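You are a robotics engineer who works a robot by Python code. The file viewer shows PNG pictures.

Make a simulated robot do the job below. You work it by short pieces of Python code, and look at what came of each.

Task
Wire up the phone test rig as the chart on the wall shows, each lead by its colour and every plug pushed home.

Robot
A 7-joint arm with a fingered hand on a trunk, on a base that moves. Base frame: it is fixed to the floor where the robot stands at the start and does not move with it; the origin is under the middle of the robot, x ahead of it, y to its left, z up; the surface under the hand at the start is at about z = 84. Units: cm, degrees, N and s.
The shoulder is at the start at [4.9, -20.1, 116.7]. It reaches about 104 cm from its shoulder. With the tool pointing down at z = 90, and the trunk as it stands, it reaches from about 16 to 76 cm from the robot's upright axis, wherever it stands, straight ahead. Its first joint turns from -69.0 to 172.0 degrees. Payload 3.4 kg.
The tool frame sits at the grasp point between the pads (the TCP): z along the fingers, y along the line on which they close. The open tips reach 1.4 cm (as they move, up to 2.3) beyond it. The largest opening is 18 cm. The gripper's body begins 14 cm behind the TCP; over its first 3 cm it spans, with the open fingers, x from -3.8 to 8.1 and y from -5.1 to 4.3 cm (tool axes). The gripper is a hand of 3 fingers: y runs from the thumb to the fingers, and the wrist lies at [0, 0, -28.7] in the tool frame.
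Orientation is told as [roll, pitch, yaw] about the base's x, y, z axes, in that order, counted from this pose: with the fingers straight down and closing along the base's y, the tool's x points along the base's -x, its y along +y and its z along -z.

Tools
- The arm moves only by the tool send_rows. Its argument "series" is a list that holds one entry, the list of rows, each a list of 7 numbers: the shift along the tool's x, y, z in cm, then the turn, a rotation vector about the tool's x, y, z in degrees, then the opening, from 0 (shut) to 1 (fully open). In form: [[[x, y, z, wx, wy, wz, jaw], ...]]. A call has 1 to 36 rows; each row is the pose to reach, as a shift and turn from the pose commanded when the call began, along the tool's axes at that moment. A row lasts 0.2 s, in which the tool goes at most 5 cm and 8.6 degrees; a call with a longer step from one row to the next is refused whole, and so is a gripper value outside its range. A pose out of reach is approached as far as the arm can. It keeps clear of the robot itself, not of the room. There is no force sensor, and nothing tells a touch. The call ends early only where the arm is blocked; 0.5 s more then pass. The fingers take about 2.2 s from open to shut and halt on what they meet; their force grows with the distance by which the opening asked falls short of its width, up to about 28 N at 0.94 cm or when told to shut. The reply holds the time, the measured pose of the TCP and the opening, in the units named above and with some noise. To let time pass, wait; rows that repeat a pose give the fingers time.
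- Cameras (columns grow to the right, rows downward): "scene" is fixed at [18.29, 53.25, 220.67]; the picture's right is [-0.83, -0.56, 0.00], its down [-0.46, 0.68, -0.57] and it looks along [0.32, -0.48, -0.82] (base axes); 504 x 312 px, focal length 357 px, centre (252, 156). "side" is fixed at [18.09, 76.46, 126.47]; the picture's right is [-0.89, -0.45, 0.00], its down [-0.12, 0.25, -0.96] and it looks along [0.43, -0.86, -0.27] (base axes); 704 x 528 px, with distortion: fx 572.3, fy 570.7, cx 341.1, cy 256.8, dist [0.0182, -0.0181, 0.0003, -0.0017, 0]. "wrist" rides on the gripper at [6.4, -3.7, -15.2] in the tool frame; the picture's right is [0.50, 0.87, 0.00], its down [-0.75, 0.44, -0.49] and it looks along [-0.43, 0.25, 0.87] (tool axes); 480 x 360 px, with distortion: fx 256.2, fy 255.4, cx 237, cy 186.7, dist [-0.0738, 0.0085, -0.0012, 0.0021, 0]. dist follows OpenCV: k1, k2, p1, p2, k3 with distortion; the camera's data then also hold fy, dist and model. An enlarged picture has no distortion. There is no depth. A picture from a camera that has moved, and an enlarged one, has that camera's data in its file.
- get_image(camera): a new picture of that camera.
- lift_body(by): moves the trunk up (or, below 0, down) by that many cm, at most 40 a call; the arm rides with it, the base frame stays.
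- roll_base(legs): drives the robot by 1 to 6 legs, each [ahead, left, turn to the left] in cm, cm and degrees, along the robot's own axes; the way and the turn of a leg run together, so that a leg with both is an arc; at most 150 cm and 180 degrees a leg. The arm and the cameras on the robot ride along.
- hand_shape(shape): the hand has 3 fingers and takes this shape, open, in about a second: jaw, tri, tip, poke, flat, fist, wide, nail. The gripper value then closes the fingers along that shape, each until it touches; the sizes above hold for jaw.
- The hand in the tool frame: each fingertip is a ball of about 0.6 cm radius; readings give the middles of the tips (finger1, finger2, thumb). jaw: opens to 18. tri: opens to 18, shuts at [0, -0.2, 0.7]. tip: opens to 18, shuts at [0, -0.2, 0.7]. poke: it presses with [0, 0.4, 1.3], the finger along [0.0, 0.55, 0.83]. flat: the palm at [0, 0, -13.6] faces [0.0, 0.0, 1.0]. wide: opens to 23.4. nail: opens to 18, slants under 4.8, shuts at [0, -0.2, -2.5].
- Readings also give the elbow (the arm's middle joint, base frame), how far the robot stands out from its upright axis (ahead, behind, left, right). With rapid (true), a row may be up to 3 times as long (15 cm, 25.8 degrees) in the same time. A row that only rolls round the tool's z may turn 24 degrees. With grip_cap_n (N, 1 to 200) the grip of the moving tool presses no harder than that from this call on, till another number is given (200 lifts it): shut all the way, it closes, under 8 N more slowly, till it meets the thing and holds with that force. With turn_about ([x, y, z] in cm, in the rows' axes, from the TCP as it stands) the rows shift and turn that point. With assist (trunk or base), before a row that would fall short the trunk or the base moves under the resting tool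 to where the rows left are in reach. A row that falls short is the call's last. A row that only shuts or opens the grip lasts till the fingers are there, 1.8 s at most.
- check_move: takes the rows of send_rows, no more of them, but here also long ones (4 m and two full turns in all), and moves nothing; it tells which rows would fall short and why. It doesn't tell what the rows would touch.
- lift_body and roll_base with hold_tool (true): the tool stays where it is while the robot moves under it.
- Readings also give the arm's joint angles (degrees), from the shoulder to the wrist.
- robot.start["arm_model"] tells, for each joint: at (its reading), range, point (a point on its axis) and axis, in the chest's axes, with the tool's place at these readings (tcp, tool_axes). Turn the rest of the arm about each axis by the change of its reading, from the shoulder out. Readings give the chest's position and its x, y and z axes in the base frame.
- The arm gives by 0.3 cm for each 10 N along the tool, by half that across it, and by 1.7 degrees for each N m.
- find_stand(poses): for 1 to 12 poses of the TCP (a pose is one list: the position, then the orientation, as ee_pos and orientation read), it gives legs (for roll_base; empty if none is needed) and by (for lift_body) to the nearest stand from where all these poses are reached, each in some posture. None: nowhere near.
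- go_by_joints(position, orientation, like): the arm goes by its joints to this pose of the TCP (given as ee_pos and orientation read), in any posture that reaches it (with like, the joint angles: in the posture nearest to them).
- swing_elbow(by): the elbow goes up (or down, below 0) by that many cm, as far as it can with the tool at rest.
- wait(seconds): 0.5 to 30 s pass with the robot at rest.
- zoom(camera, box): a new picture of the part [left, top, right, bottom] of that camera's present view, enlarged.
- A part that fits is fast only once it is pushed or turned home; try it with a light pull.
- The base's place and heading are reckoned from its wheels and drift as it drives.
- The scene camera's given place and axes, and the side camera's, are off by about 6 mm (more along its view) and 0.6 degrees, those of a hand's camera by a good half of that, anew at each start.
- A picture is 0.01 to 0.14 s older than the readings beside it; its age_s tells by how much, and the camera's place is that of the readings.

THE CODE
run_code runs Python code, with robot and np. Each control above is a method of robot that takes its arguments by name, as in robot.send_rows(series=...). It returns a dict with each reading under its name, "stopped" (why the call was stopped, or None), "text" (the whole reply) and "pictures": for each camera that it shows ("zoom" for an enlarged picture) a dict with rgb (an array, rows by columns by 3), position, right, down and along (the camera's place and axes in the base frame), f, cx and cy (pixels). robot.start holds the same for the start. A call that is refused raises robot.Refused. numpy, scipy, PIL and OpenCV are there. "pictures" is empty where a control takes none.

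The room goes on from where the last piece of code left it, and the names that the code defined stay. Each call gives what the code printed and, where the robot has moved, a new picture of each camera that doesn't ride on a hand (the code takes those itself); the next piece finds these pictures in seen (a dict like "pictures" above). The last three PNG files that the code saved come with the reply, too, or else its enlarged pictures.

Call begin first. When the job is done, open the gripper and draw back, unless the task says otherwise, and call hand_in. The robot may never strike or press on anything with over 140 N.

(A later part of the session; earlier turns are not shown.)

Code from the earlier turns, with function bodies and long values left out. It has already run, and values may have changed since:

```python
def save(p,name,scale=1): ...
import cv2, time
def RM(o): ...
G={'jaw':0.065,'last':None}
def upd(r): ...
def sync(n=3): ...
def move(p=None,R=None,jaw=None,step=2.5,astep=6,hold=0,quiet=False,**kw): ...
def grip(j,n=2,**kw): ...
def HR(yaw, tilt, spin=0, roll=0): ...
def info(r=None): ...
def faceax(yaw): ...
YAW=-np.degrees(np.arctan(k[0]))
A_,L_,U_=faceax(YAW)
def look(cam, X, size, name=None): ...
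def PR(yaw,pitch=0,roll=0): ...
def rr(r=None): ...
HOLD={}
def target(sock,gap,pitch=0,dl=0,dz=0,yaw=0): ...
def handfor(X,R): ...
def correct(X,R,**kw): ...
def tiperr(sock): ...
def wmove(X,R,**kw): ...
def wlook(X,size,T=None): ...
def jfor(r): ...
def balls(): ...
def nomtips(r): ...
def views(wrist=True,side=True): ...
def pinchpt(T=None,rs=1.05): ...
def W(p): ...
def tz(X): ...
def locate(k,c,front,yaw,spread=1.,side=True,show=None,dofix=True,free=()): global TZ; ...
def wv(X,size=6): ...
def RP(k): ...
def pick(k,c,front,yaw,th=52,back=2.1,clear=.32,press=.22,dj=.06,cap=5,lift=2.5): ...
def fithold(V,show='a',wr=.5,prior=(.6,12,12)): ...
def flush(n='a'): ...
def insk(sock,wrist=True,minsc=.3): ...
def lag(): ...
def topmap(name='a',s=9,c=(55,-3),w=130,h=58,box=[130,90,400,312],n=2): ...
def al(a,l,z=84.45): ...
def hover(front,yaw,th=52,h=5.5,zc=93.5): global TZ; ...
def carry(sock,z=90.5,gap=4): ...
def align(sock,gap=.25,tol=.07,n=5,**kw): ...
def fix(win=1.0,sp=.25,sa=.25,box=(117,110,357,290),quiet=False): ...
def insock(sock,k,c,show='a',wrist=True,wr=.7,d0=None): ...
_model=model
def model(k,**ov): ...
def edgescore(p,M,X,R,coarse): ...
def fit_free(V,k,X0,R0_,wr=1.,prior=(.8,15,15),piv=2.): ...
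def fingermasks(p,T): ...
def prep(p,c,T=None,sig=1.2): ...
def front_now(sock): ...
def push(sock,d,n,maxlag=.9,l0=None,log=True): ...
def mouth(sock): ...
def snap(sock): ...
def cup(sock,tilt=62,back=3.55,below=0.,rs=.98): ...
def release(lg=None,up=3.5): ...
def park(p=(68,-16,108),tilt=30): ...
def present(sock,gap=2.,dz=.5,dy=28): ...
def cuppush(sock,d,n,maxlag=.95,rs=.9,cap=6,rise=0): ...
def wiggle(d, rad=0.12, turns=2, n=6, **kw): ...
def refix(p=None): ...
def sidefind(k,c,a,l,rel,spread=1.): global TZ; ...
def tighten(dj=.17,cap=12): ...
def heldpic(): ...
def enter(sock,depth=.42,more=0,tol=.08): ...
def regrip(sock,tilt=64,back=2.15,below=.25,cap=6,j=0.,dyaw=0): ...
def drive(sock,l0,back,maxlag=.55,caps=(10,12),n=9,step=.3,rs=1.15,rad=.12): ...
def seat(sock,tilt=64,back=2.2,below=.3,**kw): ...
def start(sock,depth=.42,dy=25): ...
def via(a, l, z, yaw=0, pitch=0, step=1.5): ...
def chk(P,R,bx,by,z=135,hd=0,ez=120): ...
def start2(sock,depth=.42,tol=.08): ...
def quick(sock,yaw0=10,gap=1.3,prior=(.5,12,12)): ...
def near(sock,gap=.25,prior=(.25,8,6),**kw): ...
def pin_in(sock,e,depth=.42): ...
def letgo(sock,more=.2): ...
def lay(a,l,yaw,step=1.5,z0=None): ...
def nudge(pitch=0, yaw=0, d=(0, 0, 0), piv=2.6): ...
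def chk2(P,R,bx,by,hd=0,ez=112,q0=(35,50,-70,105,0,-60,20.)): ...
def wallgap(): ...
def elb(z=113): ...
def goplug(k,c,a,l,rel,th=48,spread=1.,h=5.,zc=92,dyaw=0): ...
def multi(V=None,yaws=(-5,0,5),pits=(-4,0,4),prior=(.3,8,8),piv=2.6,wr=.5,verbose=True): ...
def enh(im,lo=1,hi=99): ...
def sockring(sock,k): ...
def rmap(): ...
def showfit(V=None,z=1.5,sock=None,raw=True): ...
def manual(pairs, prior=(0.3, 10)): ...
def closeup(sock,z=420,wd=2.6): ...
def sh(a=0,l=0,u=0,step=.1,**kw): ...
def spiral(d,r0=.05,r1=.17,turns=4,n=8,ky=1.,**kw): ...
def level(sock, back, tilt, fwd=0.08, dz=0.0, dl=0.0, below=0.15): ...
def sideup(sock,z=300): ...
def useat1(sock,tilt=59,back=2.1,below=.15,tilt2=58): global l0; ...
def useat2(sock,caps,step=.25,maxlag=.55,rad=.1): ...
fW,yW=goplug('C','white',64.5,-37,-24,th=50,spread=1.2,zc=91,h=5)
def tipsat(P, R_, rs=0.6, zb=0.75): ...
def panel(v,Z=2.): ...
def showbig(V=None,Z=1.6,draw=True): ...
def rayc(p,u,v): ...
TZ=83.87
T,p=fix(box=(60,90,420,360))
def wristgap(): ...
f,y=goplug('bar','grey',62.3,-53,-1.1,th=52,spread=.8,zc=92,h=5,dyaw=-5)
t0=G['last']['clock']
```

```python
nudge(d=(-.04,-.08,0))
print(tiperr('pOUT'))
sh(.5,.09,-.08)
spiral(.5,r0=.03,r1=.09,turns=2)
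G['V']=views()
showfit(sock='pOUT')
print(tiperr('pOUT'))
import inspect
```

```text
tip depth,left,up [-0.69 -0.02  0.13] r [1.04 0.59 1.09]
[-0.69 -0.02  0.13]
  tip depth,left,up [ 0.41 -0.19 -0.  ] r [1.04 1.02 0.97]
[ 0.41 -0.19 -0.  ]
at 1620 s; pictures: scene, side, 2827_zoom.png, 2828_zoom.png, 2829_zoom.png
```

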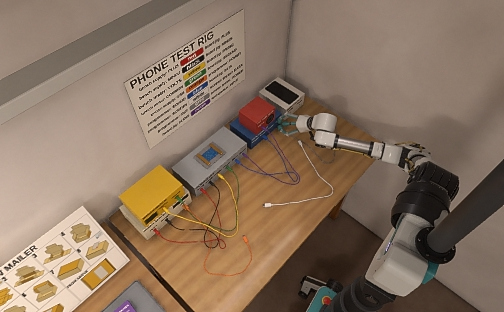

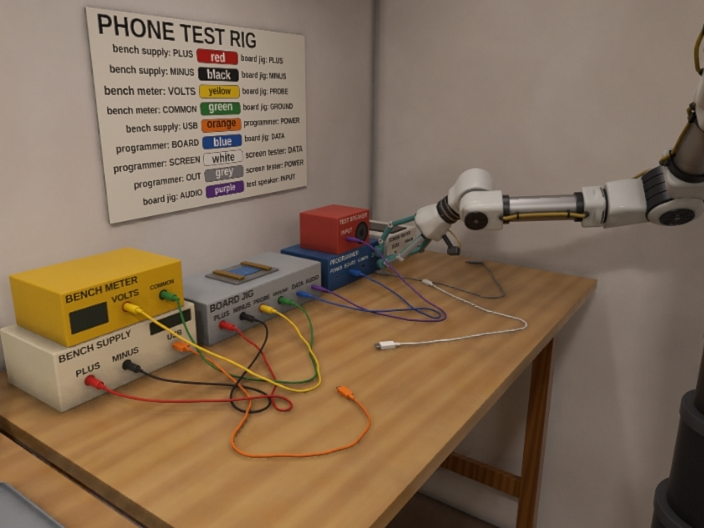

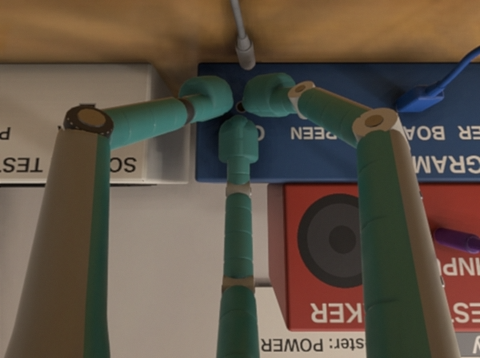

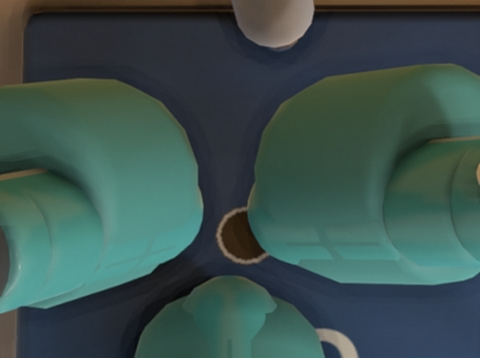

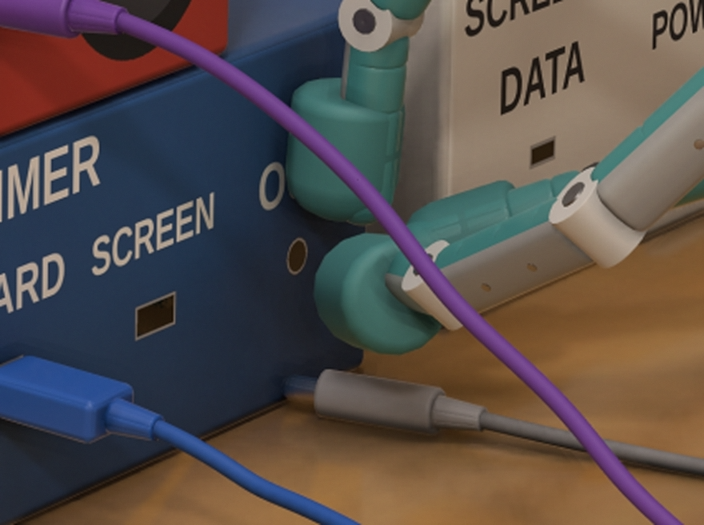

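```python
sh(-4,0,3,step=1.5)
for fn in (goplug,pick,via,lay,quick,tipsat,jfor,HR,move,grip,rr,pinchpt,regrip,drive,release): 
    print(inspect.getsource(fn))
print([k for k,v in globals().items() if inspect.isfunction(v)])
print(G['p'],G['R'],G['jaw'])
```

```text
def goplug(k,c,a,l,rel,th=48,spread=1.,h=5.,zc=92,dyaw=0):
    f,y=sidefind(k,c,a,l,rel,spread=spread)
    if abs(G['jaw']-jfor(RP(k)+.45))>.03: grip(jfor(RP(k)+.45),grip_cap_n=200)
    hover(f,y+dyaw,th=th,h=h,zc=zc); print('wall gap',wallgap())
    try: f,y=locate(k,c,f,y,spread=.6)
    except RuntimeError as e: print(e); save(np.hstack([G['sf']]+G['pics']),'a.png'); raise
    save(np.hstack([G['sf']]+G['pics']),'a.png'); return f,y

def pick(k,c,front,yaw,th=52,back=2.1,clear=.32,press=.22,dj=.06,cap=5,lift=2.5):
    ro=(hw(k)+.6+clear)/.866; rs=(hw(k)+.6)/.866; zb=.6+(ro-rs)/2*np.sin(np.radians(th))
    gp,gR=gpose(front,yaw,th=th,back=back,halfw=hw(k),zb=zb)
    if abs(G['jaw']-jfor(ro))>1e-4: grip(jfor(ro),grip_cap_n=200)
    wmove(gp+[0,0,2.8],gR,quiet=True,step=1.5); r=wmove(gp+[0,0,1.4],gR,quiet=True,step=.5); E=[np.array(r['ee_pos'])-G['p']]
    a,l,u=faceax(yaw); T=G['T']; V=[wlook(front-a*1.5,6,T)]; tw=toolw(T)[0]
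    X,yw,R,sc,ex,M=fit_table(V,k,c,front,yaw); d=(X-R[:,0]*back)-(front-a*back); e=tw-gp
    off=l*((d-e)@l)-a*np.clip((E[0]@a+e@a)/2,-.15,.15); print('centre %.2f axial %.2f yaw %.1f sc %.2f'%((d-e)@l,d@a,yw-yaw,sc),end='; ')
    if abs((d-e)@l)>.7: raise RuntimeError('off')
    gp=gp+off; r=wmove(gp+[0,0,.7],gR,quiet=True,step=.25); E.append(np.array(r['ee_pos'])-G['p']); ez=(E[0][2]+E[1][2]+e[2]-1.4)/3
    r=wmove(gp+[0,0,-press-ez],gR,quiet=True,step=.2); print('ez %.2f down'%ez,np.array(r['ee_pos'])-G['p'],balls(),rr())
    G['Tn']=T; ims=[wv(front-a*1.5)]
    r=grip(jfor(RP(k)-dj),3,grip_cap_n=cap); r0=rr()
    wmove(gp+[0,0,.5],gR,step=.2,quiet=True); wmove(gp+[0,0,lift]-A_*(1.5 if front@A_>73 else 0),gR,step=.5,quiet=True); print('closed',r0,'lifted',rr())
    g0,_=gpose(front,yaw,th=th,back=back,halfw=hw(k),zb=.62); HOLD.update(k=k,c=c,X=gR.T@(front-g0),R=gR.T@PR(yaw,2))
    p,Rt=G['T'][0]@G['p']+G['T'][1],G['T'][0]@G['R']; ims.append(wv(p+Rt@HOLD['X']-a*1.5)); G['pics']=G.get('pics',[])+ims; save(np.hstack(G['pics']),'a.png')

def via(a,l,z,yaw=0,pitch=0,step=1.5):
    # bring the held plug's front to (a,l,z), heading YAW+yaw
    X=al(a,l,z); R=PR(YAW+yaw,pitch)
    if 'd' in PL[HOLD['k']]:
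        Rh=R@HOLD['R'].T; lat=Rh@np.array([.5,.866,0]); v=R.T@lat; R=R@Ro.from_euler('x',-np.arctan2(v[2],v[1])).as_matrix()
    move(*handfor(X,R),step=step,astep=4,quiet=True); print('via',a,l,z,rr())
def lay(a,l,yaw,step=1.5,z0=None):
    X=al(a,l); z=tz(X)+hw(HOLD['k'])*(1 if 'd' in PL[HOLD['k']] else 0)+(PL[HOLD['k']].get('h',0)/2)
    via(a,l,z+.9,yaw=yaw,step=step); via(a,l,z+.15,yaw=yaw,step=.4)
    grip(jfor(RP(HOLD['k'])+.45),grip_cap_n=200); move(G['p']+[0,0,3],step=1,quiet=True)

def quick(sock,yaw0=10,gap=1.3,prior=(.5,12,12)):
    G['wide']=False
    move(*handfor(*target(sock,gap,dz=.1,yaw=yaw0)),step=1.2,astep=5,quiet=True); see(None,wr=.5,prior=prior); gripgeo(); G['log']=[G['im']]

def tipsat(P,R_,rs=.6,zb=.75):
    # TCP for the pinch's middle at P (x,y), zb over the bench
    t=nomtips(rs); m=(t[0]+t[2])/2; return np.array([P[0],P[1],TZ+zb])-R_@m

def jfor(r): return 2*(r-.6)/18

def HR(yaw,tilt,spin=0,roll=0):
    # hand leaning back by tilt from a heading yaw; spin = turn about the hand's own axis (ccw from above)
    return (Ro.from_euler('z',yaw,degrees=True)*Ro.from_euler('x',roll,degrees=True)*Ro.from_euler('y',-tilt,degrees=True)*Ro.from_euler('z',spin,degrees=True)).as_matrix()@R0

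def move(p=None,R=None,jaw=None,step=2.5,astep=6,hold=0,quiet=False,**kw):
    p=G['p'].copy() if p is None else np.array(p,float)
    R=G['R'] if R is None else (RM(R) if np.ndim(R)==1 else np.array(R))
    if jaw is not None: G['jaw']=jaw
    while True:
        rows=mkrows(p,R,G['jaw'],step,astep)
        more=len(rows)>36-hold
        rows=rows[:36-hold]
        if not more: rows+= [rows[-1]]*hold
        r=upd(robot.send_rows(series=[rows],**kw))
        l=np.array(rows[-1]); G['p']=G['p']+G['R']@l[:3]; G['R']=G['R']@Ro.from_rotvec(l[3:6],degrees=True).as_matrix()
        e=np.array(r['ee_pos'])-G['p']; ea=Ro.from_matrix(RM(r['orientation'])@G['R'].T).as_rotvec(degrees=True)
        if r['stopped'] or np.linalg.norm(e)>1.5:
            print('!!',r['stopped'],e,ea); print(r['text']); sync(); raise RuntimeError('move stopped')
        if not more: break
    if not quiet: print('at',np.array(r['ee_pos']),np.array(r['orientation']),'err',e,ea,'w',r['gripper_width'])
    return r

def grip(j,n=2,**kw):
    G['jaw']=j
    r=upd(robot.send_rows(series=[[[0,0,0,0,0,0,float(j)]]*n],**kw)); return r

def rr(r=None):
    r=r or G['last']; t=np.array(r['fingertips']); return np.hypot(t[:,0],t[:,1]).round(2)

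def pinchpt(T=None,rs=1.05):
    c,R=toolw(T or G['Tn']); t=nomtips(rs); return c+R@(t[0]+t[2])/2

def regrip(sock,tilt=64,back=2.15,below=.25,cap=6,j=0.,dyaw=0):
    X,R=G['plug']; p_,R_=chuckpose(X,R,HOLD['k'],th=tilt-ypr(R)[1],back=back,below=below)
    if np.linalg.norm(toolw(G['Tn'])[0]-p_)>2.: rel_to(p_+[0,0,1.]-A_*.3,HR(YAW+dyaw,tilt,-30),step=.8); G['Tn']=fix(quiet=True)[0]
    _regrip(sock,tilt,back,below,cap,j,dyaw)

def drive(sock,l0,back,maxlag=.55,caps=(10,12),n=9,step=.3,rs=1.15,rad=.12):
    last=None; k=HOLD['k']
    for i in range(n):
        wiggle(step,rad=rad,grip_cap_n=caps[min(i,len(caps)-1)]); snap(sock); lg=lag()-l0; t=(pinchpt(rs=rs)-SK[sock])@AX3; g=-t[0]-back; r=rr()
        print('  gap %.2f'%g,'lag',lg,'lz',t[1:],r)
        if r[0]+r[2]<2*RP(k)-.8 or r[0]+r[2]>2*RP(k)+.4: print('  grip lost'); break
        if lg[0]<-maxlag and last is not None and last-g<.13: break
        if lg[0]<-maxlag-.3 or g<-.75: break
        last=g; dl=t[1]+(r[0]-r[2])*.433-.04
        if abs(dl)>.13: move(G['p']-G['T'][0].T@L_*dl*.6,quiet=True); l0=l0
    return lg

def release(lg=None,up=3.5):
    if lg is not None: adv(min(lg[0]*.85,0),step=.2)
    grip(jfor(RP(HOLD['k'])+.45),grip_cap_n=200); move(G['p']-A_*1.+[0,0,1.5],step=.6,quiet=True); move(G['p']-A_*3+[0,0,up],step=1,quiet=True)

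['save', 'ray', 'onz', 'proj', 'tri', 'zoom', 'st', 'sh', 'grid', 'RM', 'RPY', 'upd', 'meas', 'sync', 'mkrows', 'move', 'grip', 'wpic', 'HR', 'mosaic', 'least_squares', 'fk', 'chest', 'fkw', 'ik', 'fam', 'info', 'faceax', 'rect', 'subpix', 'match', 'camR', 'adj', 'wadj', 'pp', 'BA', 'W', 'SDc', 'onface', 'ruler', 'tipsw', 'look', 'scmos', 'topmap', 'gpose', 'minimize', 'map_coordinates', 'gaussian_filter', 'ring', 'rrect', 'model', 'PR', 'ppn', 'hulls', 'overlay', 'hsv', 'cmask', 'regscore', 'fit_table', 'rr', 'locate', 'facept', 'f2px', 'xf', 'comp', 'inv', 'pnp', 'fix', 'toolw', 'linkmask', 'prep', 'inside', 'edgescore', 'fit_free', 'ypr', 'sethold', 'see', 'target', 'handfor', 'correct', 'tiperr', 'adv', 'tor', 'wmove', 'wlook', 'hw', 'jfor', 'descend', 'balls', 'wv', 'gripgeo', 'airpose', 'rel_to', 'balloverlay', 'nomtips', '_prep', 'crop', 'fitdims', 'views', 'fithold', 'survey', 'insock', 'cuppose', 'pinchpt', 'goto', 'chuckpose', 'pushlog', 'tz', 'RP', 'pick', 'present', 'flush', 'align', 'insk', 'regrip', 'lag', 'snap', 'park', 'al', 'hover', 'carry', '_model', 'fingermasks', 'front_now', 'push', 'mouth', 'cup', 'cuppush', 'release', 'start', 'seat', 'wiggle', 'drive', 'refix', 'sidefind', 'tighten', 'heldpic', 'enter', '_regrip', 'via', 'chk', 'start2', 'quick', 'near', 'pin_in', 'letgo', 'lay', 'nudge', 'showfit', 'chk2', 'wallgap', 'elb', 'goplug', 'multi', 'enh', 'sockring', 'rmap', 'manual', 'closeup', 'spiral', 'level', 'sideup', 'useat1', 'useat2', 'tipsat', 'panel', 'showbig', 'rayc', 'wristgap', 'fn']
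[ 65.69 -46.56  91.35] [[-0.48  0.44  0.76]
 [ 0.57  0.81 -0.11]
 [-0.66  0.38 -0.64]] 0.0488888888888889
at 1622 s; pictures: scene, side
```

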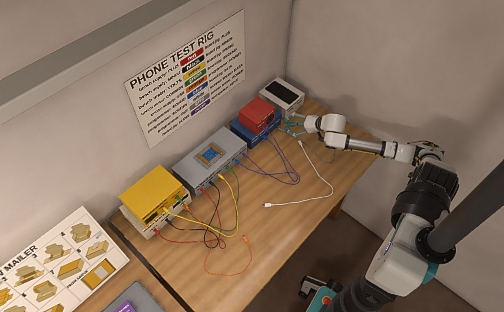

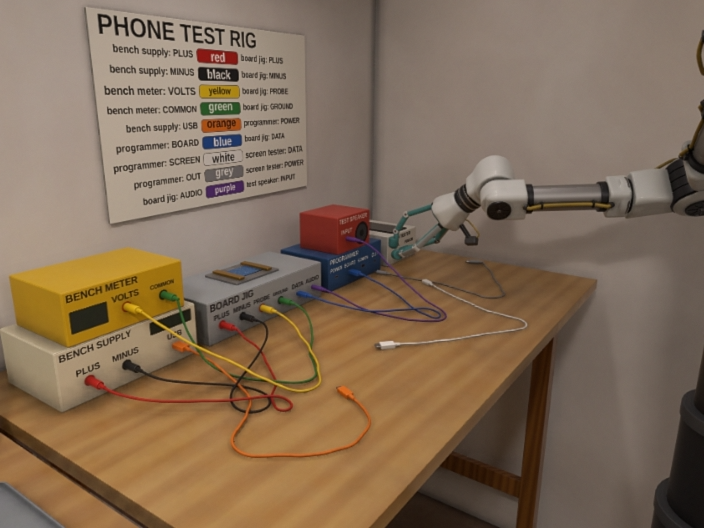

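```python
a=robot.get_image(camera='wrist')['pictures']['wrist']['rgb']
save(cv2.resize(a,None,fx=2,fy=2,interpolation=cv2.INTER_CUBIC),'a.png')
print(G['last'].keys(), G['last']['fingertips'])
```

```text
dict_keys(['stopped', 'text', 'clock', 'ee_pos', 'orientation', 'gripper_width', 'shape', 'fingertips', 'joint angles', 'elbow', "joints allow a turn about the tool's z of", 'trunk travel left (down, up)', 'robot x, y, heading', 'stands out', 'chest position', 'chest axes', 'pictures']) [[0.91, 0.51, 0.75], [-0.89, 0.5, 0.67], [0.02, -0.97, 0.74]]
at 1622 s; pictures: a.png
```

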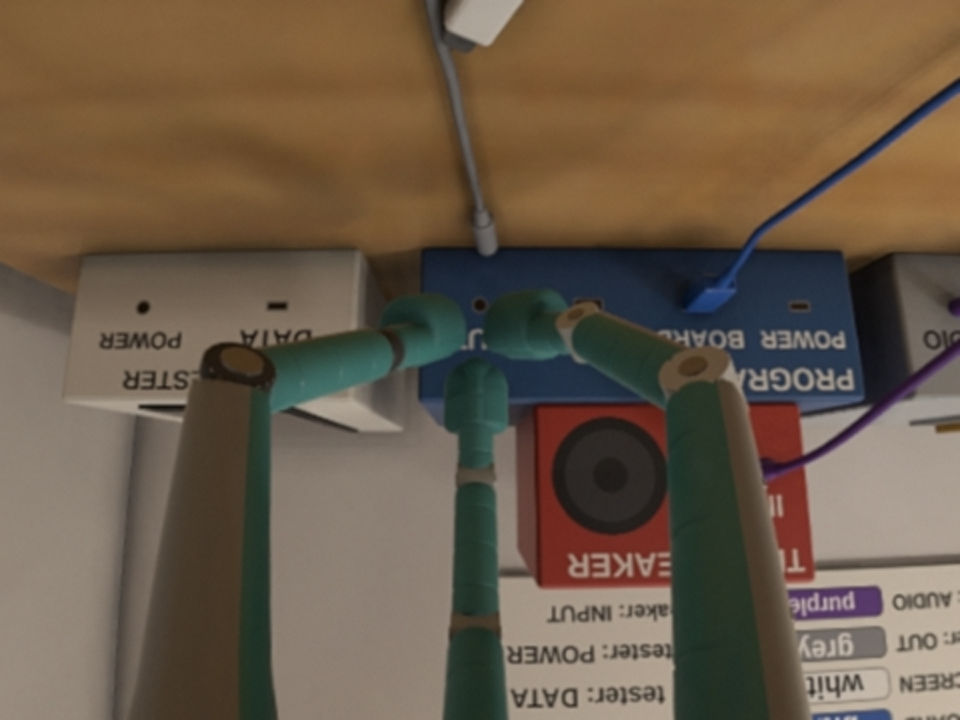

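```python
print(G['last']['shape'], fW, yW, fW@A_, fW@L_, yW-YAW)
f,y=goplug('bar','grey',76.9,-36.3,8,th=52,spread=.6,h=4.5,zc=91)
print(f@A_,f@L_,y-YAW, wristgap())
```

```text
jaw [ 58.62 -46.18  84.3 ] -34.955325772998975 64.84935102362849 -36.92661673397627 -26.379605963506105
side: a,l 77.2 -36.5 rel yaw 5.6 score 1.17
[3.5, 54.2, -17.3, 96.2, 26.7, -35.3, -26.7] el [10.04, -47.15, 111.41] out [68.0, 28.6, 27.1, 59.5] base [2.94, 3.29, 0.6] ch [3.63, 2.56, 134.6]
wall gap 9.4
plug [ 70.82 -47.27  84.37] (a,l 77.1 -36.2) yaw -3.9 score 0.99 {}
77.08145037924605 -36.18324650002726 4.701749881481675 wrist l -38.9, most right y -56.2 (wall at wrist -71.1), elbow gap 9.4
at 1624 s; pictures: scene, side, a.png
```

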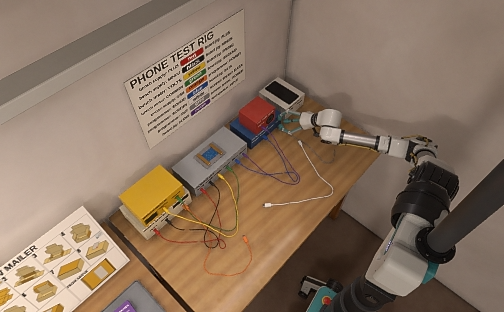

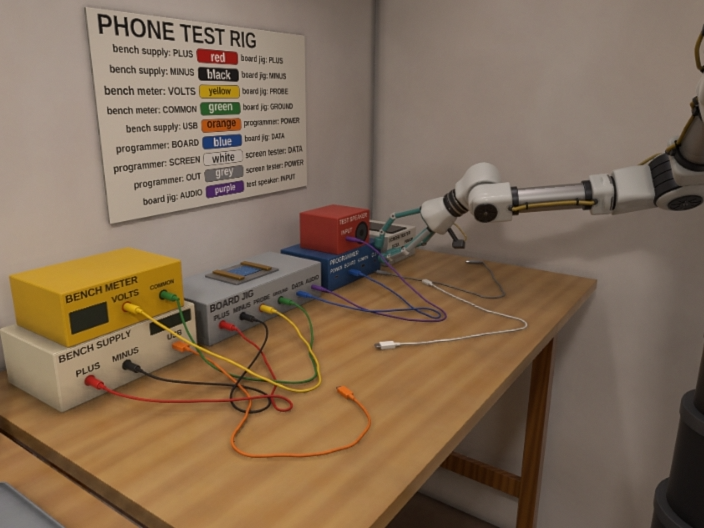

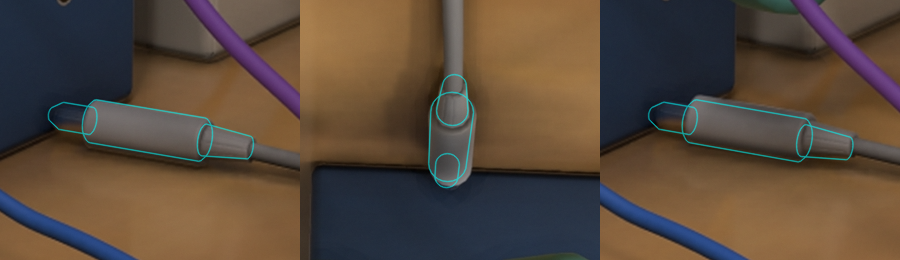

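```python
fG,yG=f.copy(),y+3
fW2,yW2=sidefind('C','white',64.8,-36.9,-26,spread=.5)
print(fW2-fW,yW2-yW)
im1=G['sf']
v=look('side',al(64,-38,84.3),26)
save(np.hstack([cv2.resize(im1,None,fx=2,fy=2),cv2.resize(v['rgb'],(693,520))]),'a.png')
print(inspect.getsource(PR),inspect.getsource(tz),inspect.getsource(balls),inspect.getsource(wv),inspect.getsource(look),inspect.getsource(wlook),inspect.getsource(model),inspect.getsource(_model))
```

```text
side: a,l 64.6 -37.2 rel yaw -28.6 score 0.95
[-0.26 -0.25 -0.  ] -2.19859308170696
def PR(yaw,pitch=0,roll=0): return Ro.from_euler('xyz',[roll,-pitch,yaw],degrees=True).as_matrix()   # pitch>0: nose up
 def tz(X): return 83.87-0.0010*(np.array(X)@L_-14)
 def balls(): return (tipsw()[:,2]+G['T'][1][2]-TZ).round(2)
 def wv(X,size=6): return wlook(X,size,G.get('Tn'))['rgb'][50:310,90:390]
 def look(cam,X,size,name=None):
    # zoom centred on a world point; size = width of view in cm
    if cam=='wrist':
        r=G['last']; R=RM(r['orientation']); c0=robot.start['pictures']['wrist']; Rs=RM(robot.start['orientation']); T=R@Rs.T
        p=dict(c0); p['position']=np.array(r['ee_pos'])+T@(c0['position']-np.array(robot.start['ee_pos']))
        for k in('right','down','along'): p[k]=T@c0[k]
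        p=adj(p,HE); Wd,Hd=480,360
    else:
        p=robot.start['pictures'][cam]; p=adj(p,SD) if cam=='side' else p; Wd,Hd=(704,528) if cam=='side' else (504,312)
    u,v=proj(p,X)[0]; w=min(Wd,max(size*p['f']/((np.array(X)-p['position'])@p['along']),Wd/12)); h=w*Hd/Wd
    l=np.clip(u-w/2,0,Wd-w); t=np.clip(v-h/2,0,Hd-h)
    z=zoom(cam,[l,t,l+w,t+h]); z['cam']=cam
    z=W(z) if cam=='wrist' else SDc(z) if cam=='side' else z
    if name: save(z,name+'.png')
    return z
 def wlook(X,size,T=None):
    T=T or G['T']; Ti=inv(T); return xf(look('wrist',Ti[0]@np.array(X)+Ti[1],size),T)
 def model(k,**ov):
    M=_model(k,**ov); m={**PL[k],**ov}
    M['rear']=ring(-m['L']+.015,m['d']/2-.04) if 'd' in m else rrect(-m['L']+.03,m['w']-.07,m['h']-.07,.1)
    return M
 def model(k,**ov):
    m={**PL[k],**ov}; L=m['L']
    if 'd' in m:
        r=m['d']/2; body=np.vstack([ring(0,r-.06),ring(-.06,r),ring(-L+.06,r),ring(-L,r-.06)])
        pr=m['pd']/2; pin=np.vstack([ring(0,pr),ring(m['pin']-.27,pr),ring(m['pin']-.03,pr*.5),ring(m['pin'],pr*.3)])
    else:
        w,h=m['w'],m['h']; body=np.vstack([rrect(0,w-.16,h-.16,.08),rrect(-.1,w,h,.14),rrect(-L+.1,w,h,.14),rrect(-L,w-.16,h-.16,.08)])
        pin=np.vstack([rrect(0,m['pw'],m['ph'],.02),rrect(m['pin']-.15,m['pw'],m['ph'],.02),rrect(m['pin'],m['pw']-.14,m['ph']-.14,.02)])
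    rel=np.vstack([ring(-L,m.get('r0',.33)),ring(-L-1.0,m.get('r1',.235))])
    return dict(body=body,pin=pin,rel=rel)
at 1624 s; pictures: a.png
```

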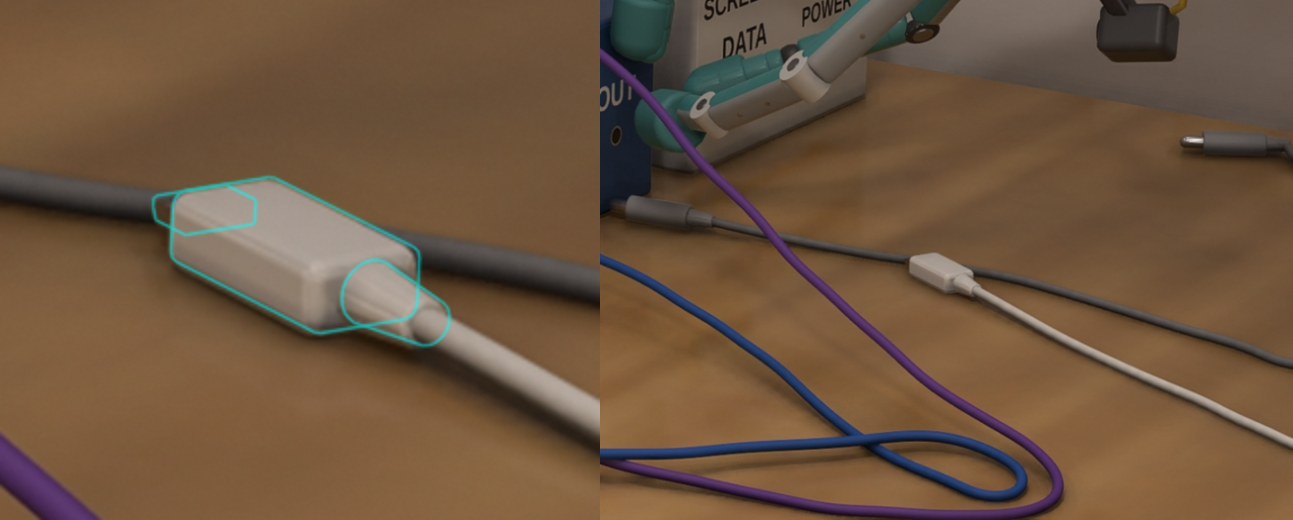

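```python
def handpin(P,yaw,tilt,zb,rs=1.15):
    R_=HR(yaw,tilt,-30); t=nomtips(rs); m=(t[0]+t[2])/2
    return np.array([P[0],P[1],tz(P)+zb])-R_@m,R_
def rest_on(fR,yR,yaw,ahead=.72,tilt=47):
    global TZ; TZ=tz(fR); P=fR+faceax(yR)[0]*ahead; a=faceax(yaw)[0]; G['restP']=(P,yaw)
    wmove(*handpin(P-a*.8,yaw,50,2.3),step=2.5,astep=6,quiet=True); print('over',rr())
    wmove(*handpin(P,yaw,tilt,1.9),step=.5,quiet=True); G['Tn']=G['T']; G['log']=[wv(P+[0,0,.5],7)]
    wmove(*handpin(P,yaw,tilt,1.05),step=.3,quiet=True); print('down',rr(),balls())
    grip(jfor(1.42),grip_cap_n=200); G['log'].append(wv(P+[0,0,.5],7)); G['log'].append(cv2.resize(look('side',P,9)['rgb'],(347,260)))
    save(np.hstack(G['log']),'b.png')
G['pics']=[]
pick('bar','grey',fG,yG,th=52,back=1.9,press=.3,dj=.07,cap=2.5,lift=1.0)
rest_on((fW+fW2)/2,(yW+yW2)/2,YAW-20)
```

```text
centre 0.35 axial 0.29 yaw -2.7 sc 0.86; ez -0.13 down [ 0.11 -0.15  0.25] [0.75 2.49 0.79] [1.51 1.55 1.53]
closed [1.07 0.73 0.88] lifted [1.09 0.82 1.01]
over [1.11 0.82 0.95]
down [1.17 1.02 1.07] [1.09 2.29 1.09]
at 1638 s; pictures: scene, side, a.png, b.png
```

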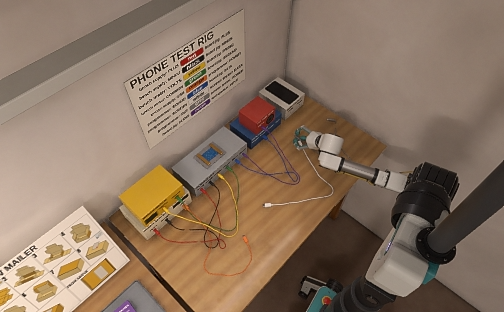

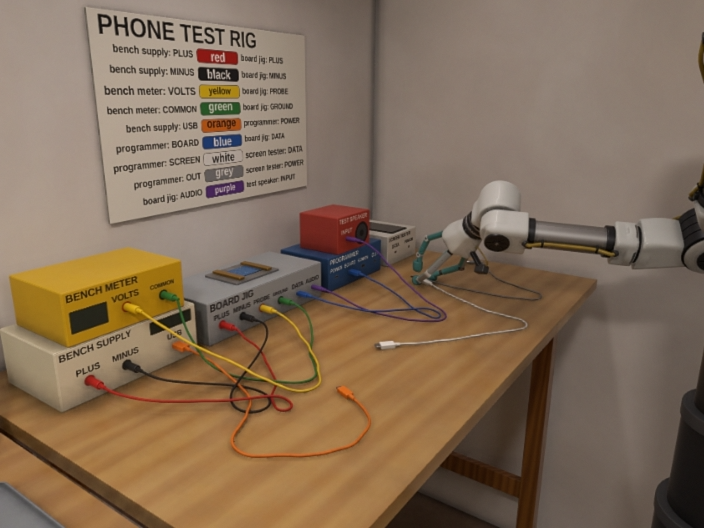

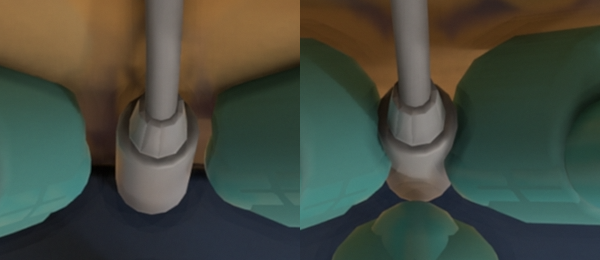

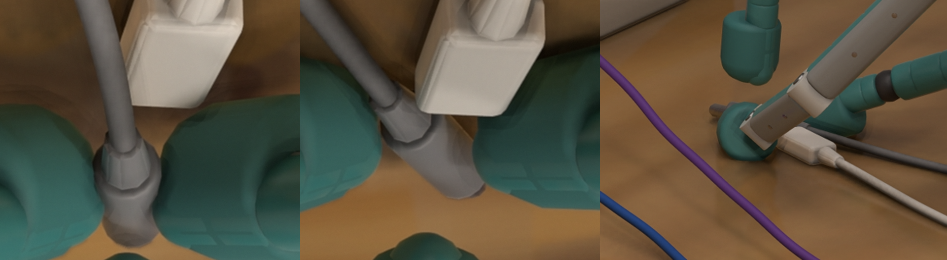

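```python
grip(jfor(1.65)); move(G['p']+[0,0,3.5],step=1,quiet=True)
P=G['restP'][0]
fW,yW=locate('C','white',(fW+fW2)/2,YAW-27,spread=.5); p1=G['pics']
try:
    fG,yG=locate('bar','grey',P+A_*1.6+L_*.2,YAW+15,spread=1.)
except RuntimeError as e: print(e)
save(np.vstack([np.hstack(p1+G['pics']),cv2.resize(np.hstack([wlook(P,14)['rgb'],wlook(P,30)['rgb']]),(1200,450))]),'a.png')
```

```text
plug [ 58.45 -46.11  84.3 ] (a,l 64.7 -36.9) yaw -36.8 score 0.86 {}
plug [ 61.28 -47.66  84.37] (a,l 67.7 -38.0) yaw -10.3 score 0.94 {}
at 1640 s; pictures: scene, side, a.png
```

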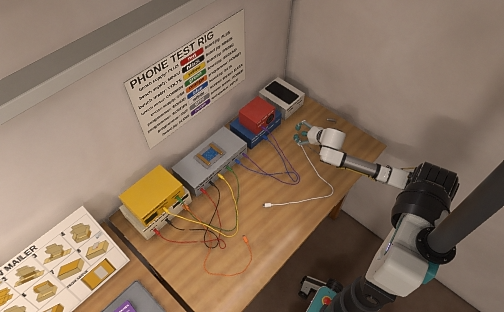

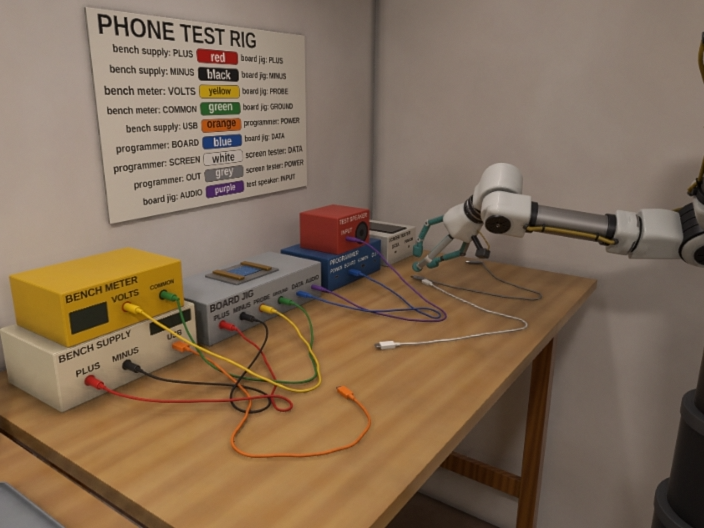

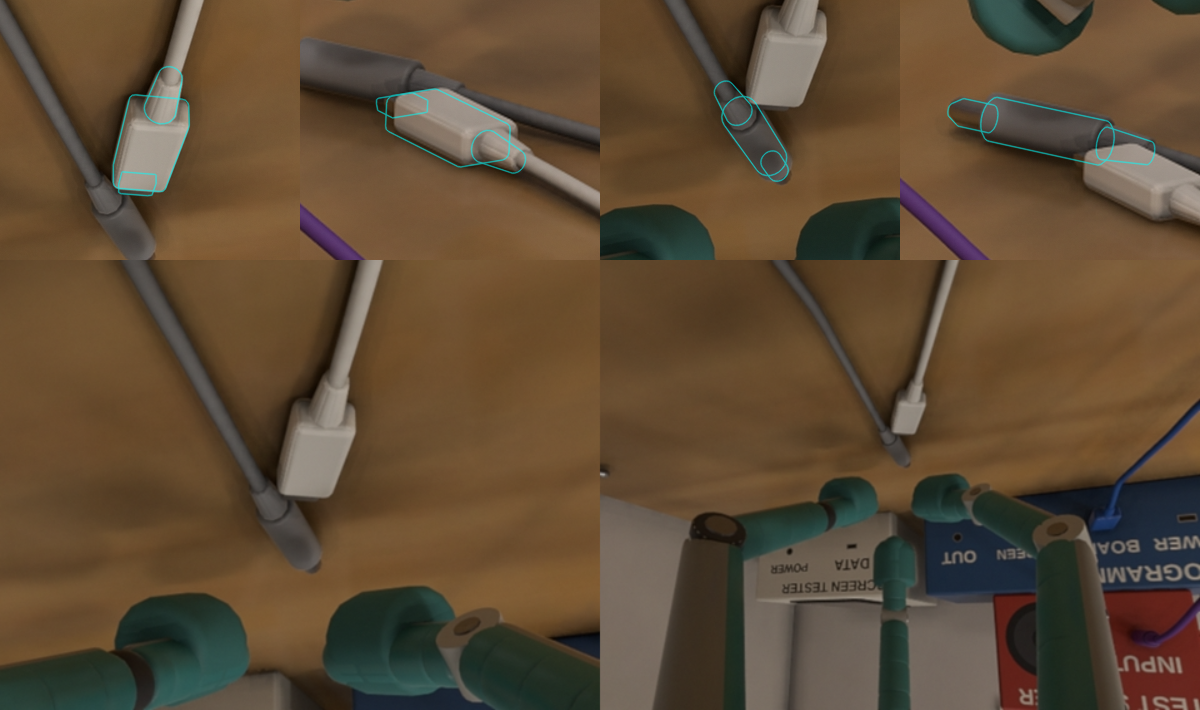

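```python
def rest_on(fR,yR,yaw,qy=.3,s=.95,tilt=46):
    global TZ; TZ=tz(fR); w,n,_=faceax(yR); a=faceax(yaw)[0]; P=fR+n*qy+a*s; G['restP']=(P,yaw)
    wmove(*handpin(P,yaw,48,2.1),step=2.,astep=6,quiet=True); print('over',rr())
    G['Tn']=G['T']; G['log']=[wv(P+[0,0,.5],7)]
    wmove(*handpin(P,yaw,tilt,1.0),step=.3,quiet=True); print('down',rr(),balls())
    grip(jfor(1.28),grip_cap_n=200); G['log'].append(wv(P+[0,0,.5],7)); G['log'].append(cv2.resize(look('side',P,9)['rgb'],(347,260)))
    save(np.hstack(G['log']),'b.png')
hover(fG,yG,th=50,h=3.5,zc=88)
G['pics']=[]
pick('bar','grey',fG,yG,th=50,back=1.55,press=.3,dj=.07,cap=2.5,lift=1.5)
rest_on(fW,yW,YAW+14)
```

```text
[-16.0, 47.1, -0.7, 110.0, 15.7, -43.7, -21.5] el [1.55, -44.89, 108.77] out [58.5, 28.7, 27.1, 57.0] base [2.94, 3.29, 0.6] ch [3.41, 2.62, 134.82]
centre 0.40 axial 0.41 yaw -0.0 sc 0.88; ez 0.01 down [-0.02 -0.17  0.29] [0.63 2.44 0.6 ] [1.55 1.6  1.41]
closed [1.17 0.81 0.96] lifted [1.19 0.81 1.09]
over [1.14 0.81 0.98]
down [1.17 0.81 0.98] [1.03 2.11 1.12]
at 1654 s; pictures: scene, side, a.png, b.png
```

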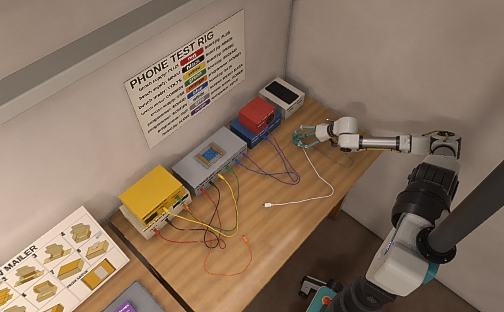

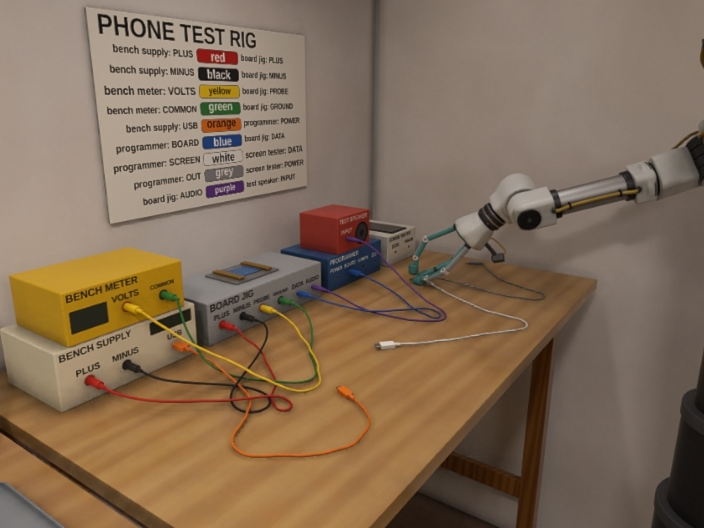

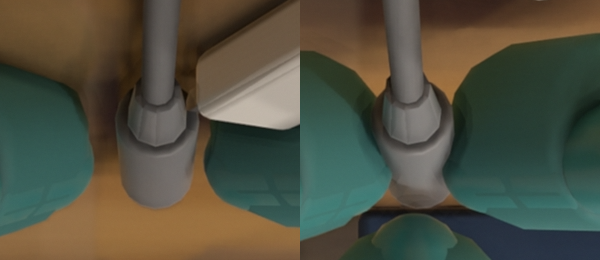

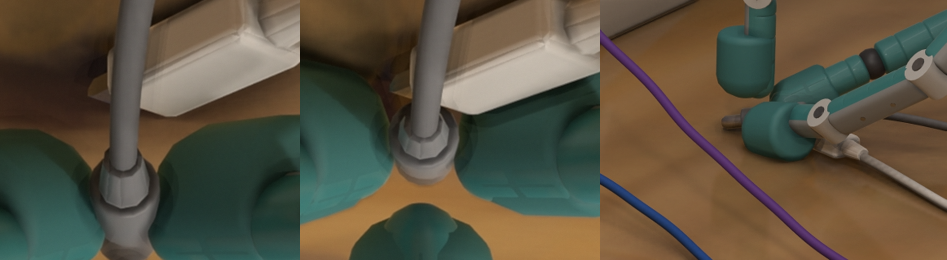

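```python
P,yw=G['restP']
wmove(*handpin(P,yw,46,.42),step=.15,quiet=True); print(rr(),balls(),np.array(G['last']['ee_pos'])-G['p'])
G['log']=[wlook(P+[0,0,.6],5)['rgb'],cv2.resize(look('side',P+[0,0,.5],7)['rgb'],(480,360))]
save(np.hstack(G['log']),'a.png')
```

```text
[1.26 0.88 1.12] [0.86 1.88 0.75] [ 0.1  -0.2   0.35]
Traceback (most recent call last):
  File "code251", line 4, in <module>
    save(np.hstack(G['log']),'a.png')
         ~~~~~~~~~^^^^^^^^^^
ValueError: all the input array dimensions except for the concatenation axis must match exactly, but along dimension 0, the array at index 0 has size 358 and the array at index 1 has size 360
at 1655 s; pictures: scene, side, 2895_zoom.png, 2896_zoom.png
```

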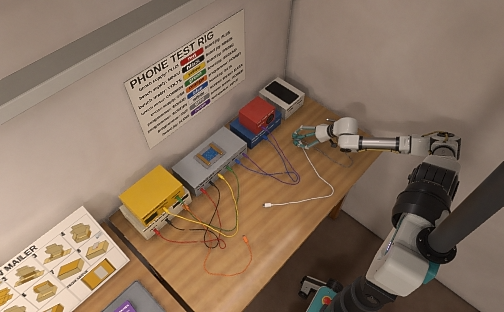

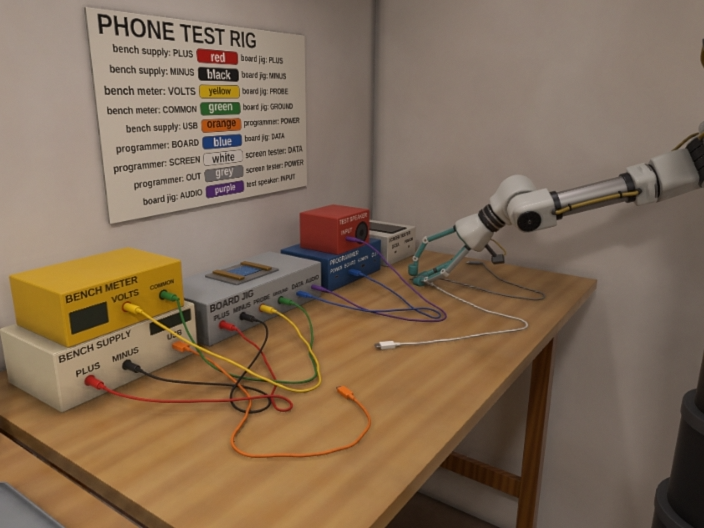

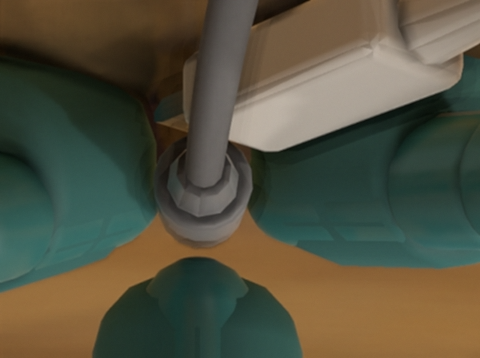

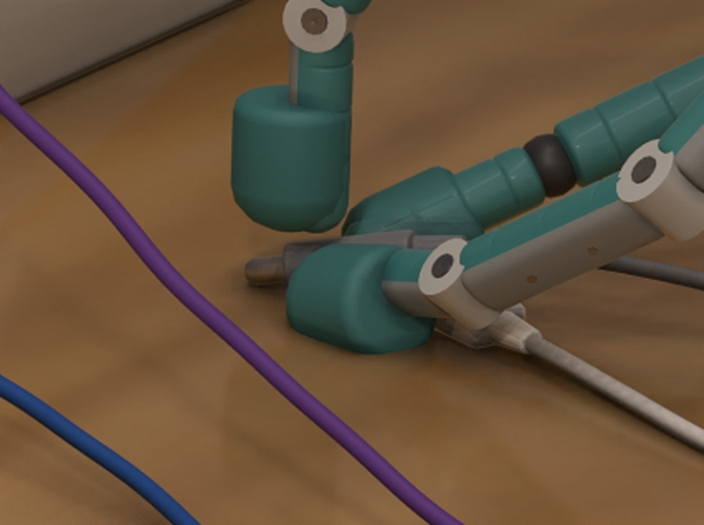

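```python
def two(P,sw=5,ss=7): return np.hstack([cv2.resize(wlook(P,sw)['rgb'],(400,300)),cv2.resize(look('side',P,ss)['rgb'],(400,300))])
grip(jfor(1.02),3,grip_cap_n=3); print(rr())
wmove(*handpin(P,yw,46,1.4),step=.25,quiet=True); print(rr()); i1=two(P+[0,0,1.5])
upd(robot.wait(seconds=2)); print(rr()); i2=two(P+[0,0,1.5])
save(np.vstack([i1,i2]),'a.png')
```

```text
[1.1  0.69 0.96]
[1.08 0.69 1.08]
[1.08 0.69 1.08]
at 1659 s; pictures: scene, side, a.png
```

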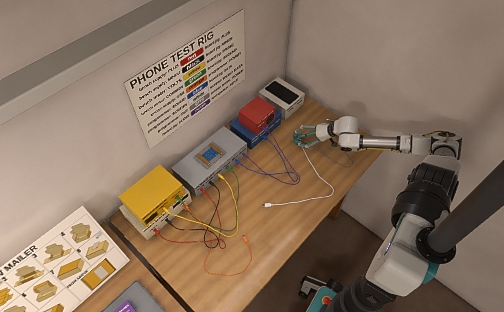

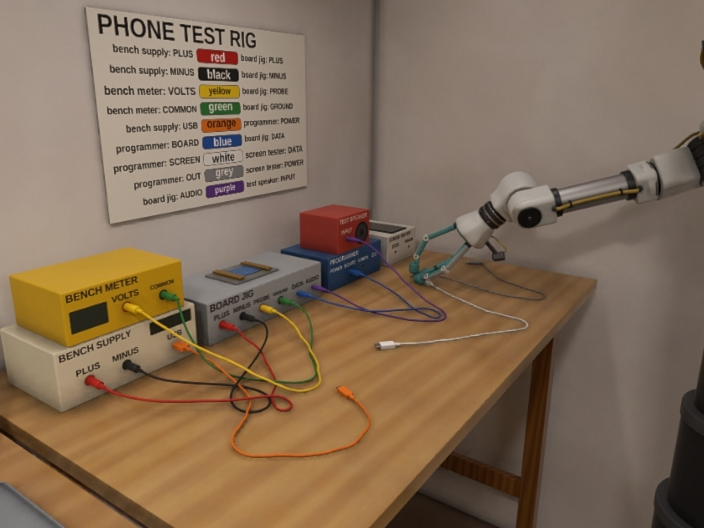

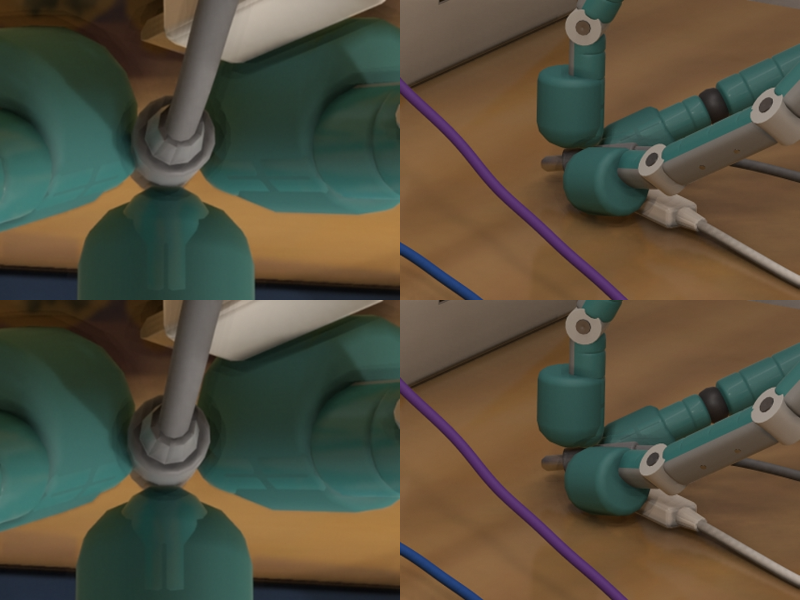

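```python
Rp=PR(yw,-13); Pw=np.array([P[0],P[1],tz(P)+1.5]); X=Pw+Rp[:,0]*1.55
p_,R_=handpin(P,yw,46,1.4); HOLD.update(k='bar',c='grey',X=R_.T@(X-p_),R=R_.T@Rp)
move(G['p']+[0,0,1.2],step=.6,quiet=True)
quick('pOUT',yaw0=0,gap=1.3,prior=(.4,8,8))
print(rr(),tiperr('pOUT'))
save(showfit(sock='pOUT'),'a.png')
```

```text
pnp: few 3
  in hand [ 0.15 -0.01 -0.02] [-1.95 -0.06] ypr [ 0.03 -1.86 -0.18] [0.44, -0.03]
  pinch 1.65 behind, 0.02 above axis; top tip 1.14 behind, 1.08 above; lean 61.0
  tip depth,left,up [-1.08 -0.26  0.  ] r [1.08 0.69 1.08]
[1.08 0.69 1.08] [-1.08 -0.26  0.  ]
at 1662 s; pictures: scene, side, a.png
```

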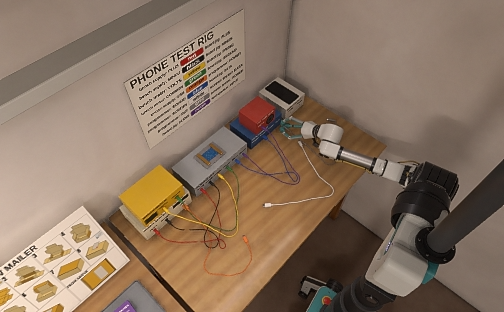

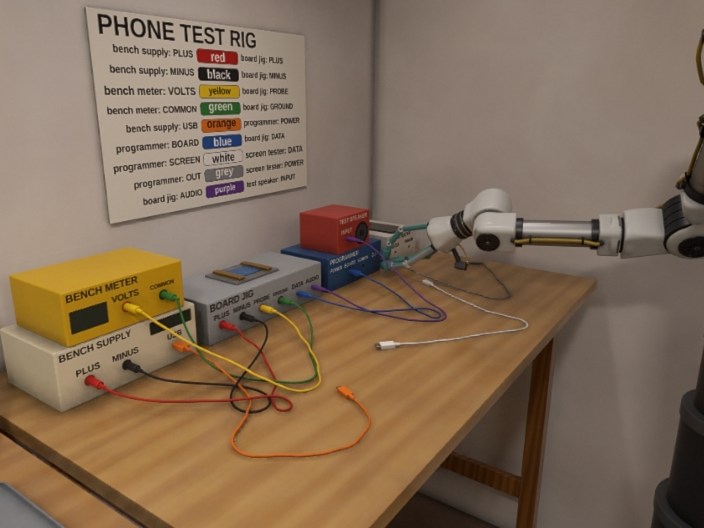

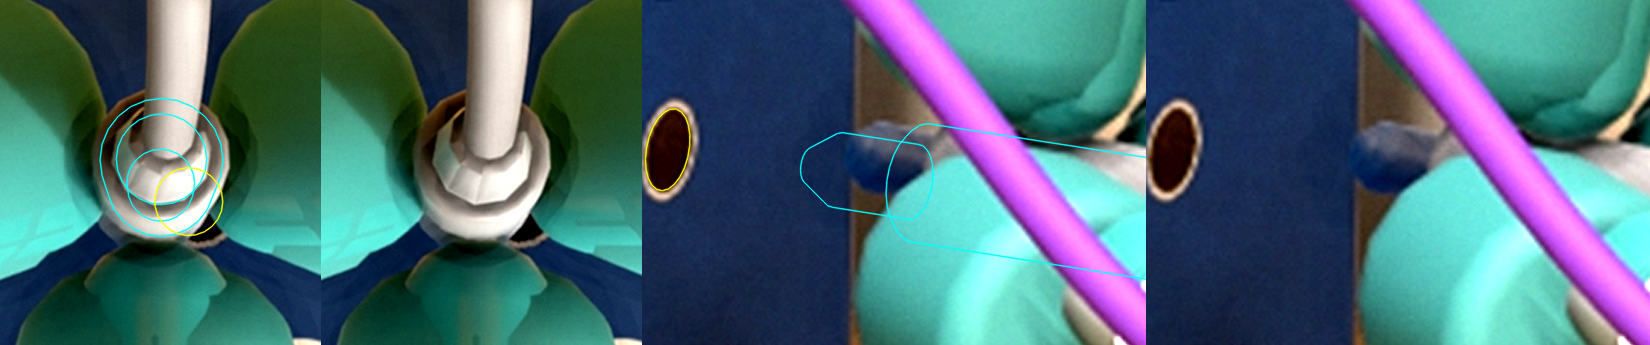

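```python
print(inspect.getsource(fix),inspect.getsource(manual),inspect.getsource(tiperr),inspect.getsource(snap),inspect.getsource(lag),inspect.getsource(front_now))
nudge(pitch=2.5,yaw=-1,d=(-.41,0,0))
correct(*target('pOUT',.3,dl=.04,dz=.04),astep=5)
G['V']=views(); print(tiperr('pOUT'))
save(showfit(sock='pOUT'),'a.png')
```

```text
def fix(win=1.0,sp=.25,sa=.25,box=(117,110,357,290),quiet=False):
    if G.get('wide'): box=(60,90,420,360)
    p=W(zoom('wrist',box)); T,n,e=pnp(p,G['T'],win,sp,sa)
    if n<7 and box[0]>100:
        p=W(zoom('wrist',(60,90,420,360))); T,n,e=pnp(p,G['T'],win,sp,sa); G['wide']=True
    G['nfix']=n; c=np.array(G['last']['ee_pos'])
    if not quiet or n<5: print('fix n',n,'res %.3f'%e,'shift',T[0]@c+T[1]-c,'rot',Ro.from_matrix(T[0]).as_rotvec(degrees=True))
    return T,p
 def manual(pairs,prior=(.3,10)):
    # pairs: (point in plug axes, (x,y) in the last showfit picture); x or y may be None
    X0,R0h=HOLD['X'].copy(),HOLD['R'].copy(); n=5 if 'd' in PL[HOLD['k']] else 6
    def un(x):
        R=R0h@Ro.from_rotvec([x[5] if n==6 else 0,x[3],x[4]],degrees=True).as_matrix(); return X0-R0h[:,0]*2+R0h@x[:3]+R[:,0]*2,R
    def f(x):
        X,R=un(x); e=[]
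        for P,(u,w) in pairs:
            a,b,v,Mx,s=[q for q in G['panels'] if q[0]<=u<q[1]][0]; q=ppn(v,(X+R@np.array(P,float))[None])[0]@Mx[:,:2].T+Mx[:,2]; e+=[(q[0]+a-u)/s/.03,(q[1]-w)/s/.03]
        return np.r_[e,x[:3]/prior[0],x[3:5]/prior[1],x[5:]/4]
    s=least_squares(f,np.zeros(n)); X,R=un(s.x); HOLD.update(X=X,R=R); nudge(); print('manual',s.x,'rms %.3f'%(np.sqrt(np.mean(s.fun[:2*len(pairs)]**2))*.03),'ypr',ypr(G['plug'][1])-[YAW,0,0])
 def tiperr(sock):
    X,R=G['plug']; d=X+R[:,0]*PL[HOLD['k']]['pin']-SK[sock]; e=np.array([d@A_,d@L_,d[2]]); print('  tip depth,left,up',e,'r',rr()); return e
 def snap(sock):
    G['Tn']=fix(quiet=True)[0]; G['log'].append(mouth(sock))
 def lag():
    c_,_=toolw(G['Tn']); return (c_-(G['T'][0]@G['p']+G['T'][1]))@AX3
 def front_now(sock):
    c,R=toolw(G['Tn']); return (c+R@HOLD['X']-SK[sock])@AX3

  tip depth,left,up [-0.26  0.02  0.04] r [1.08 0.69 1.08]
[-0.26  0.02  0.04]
at 1663 s; pictures: scene, side, a.png
```

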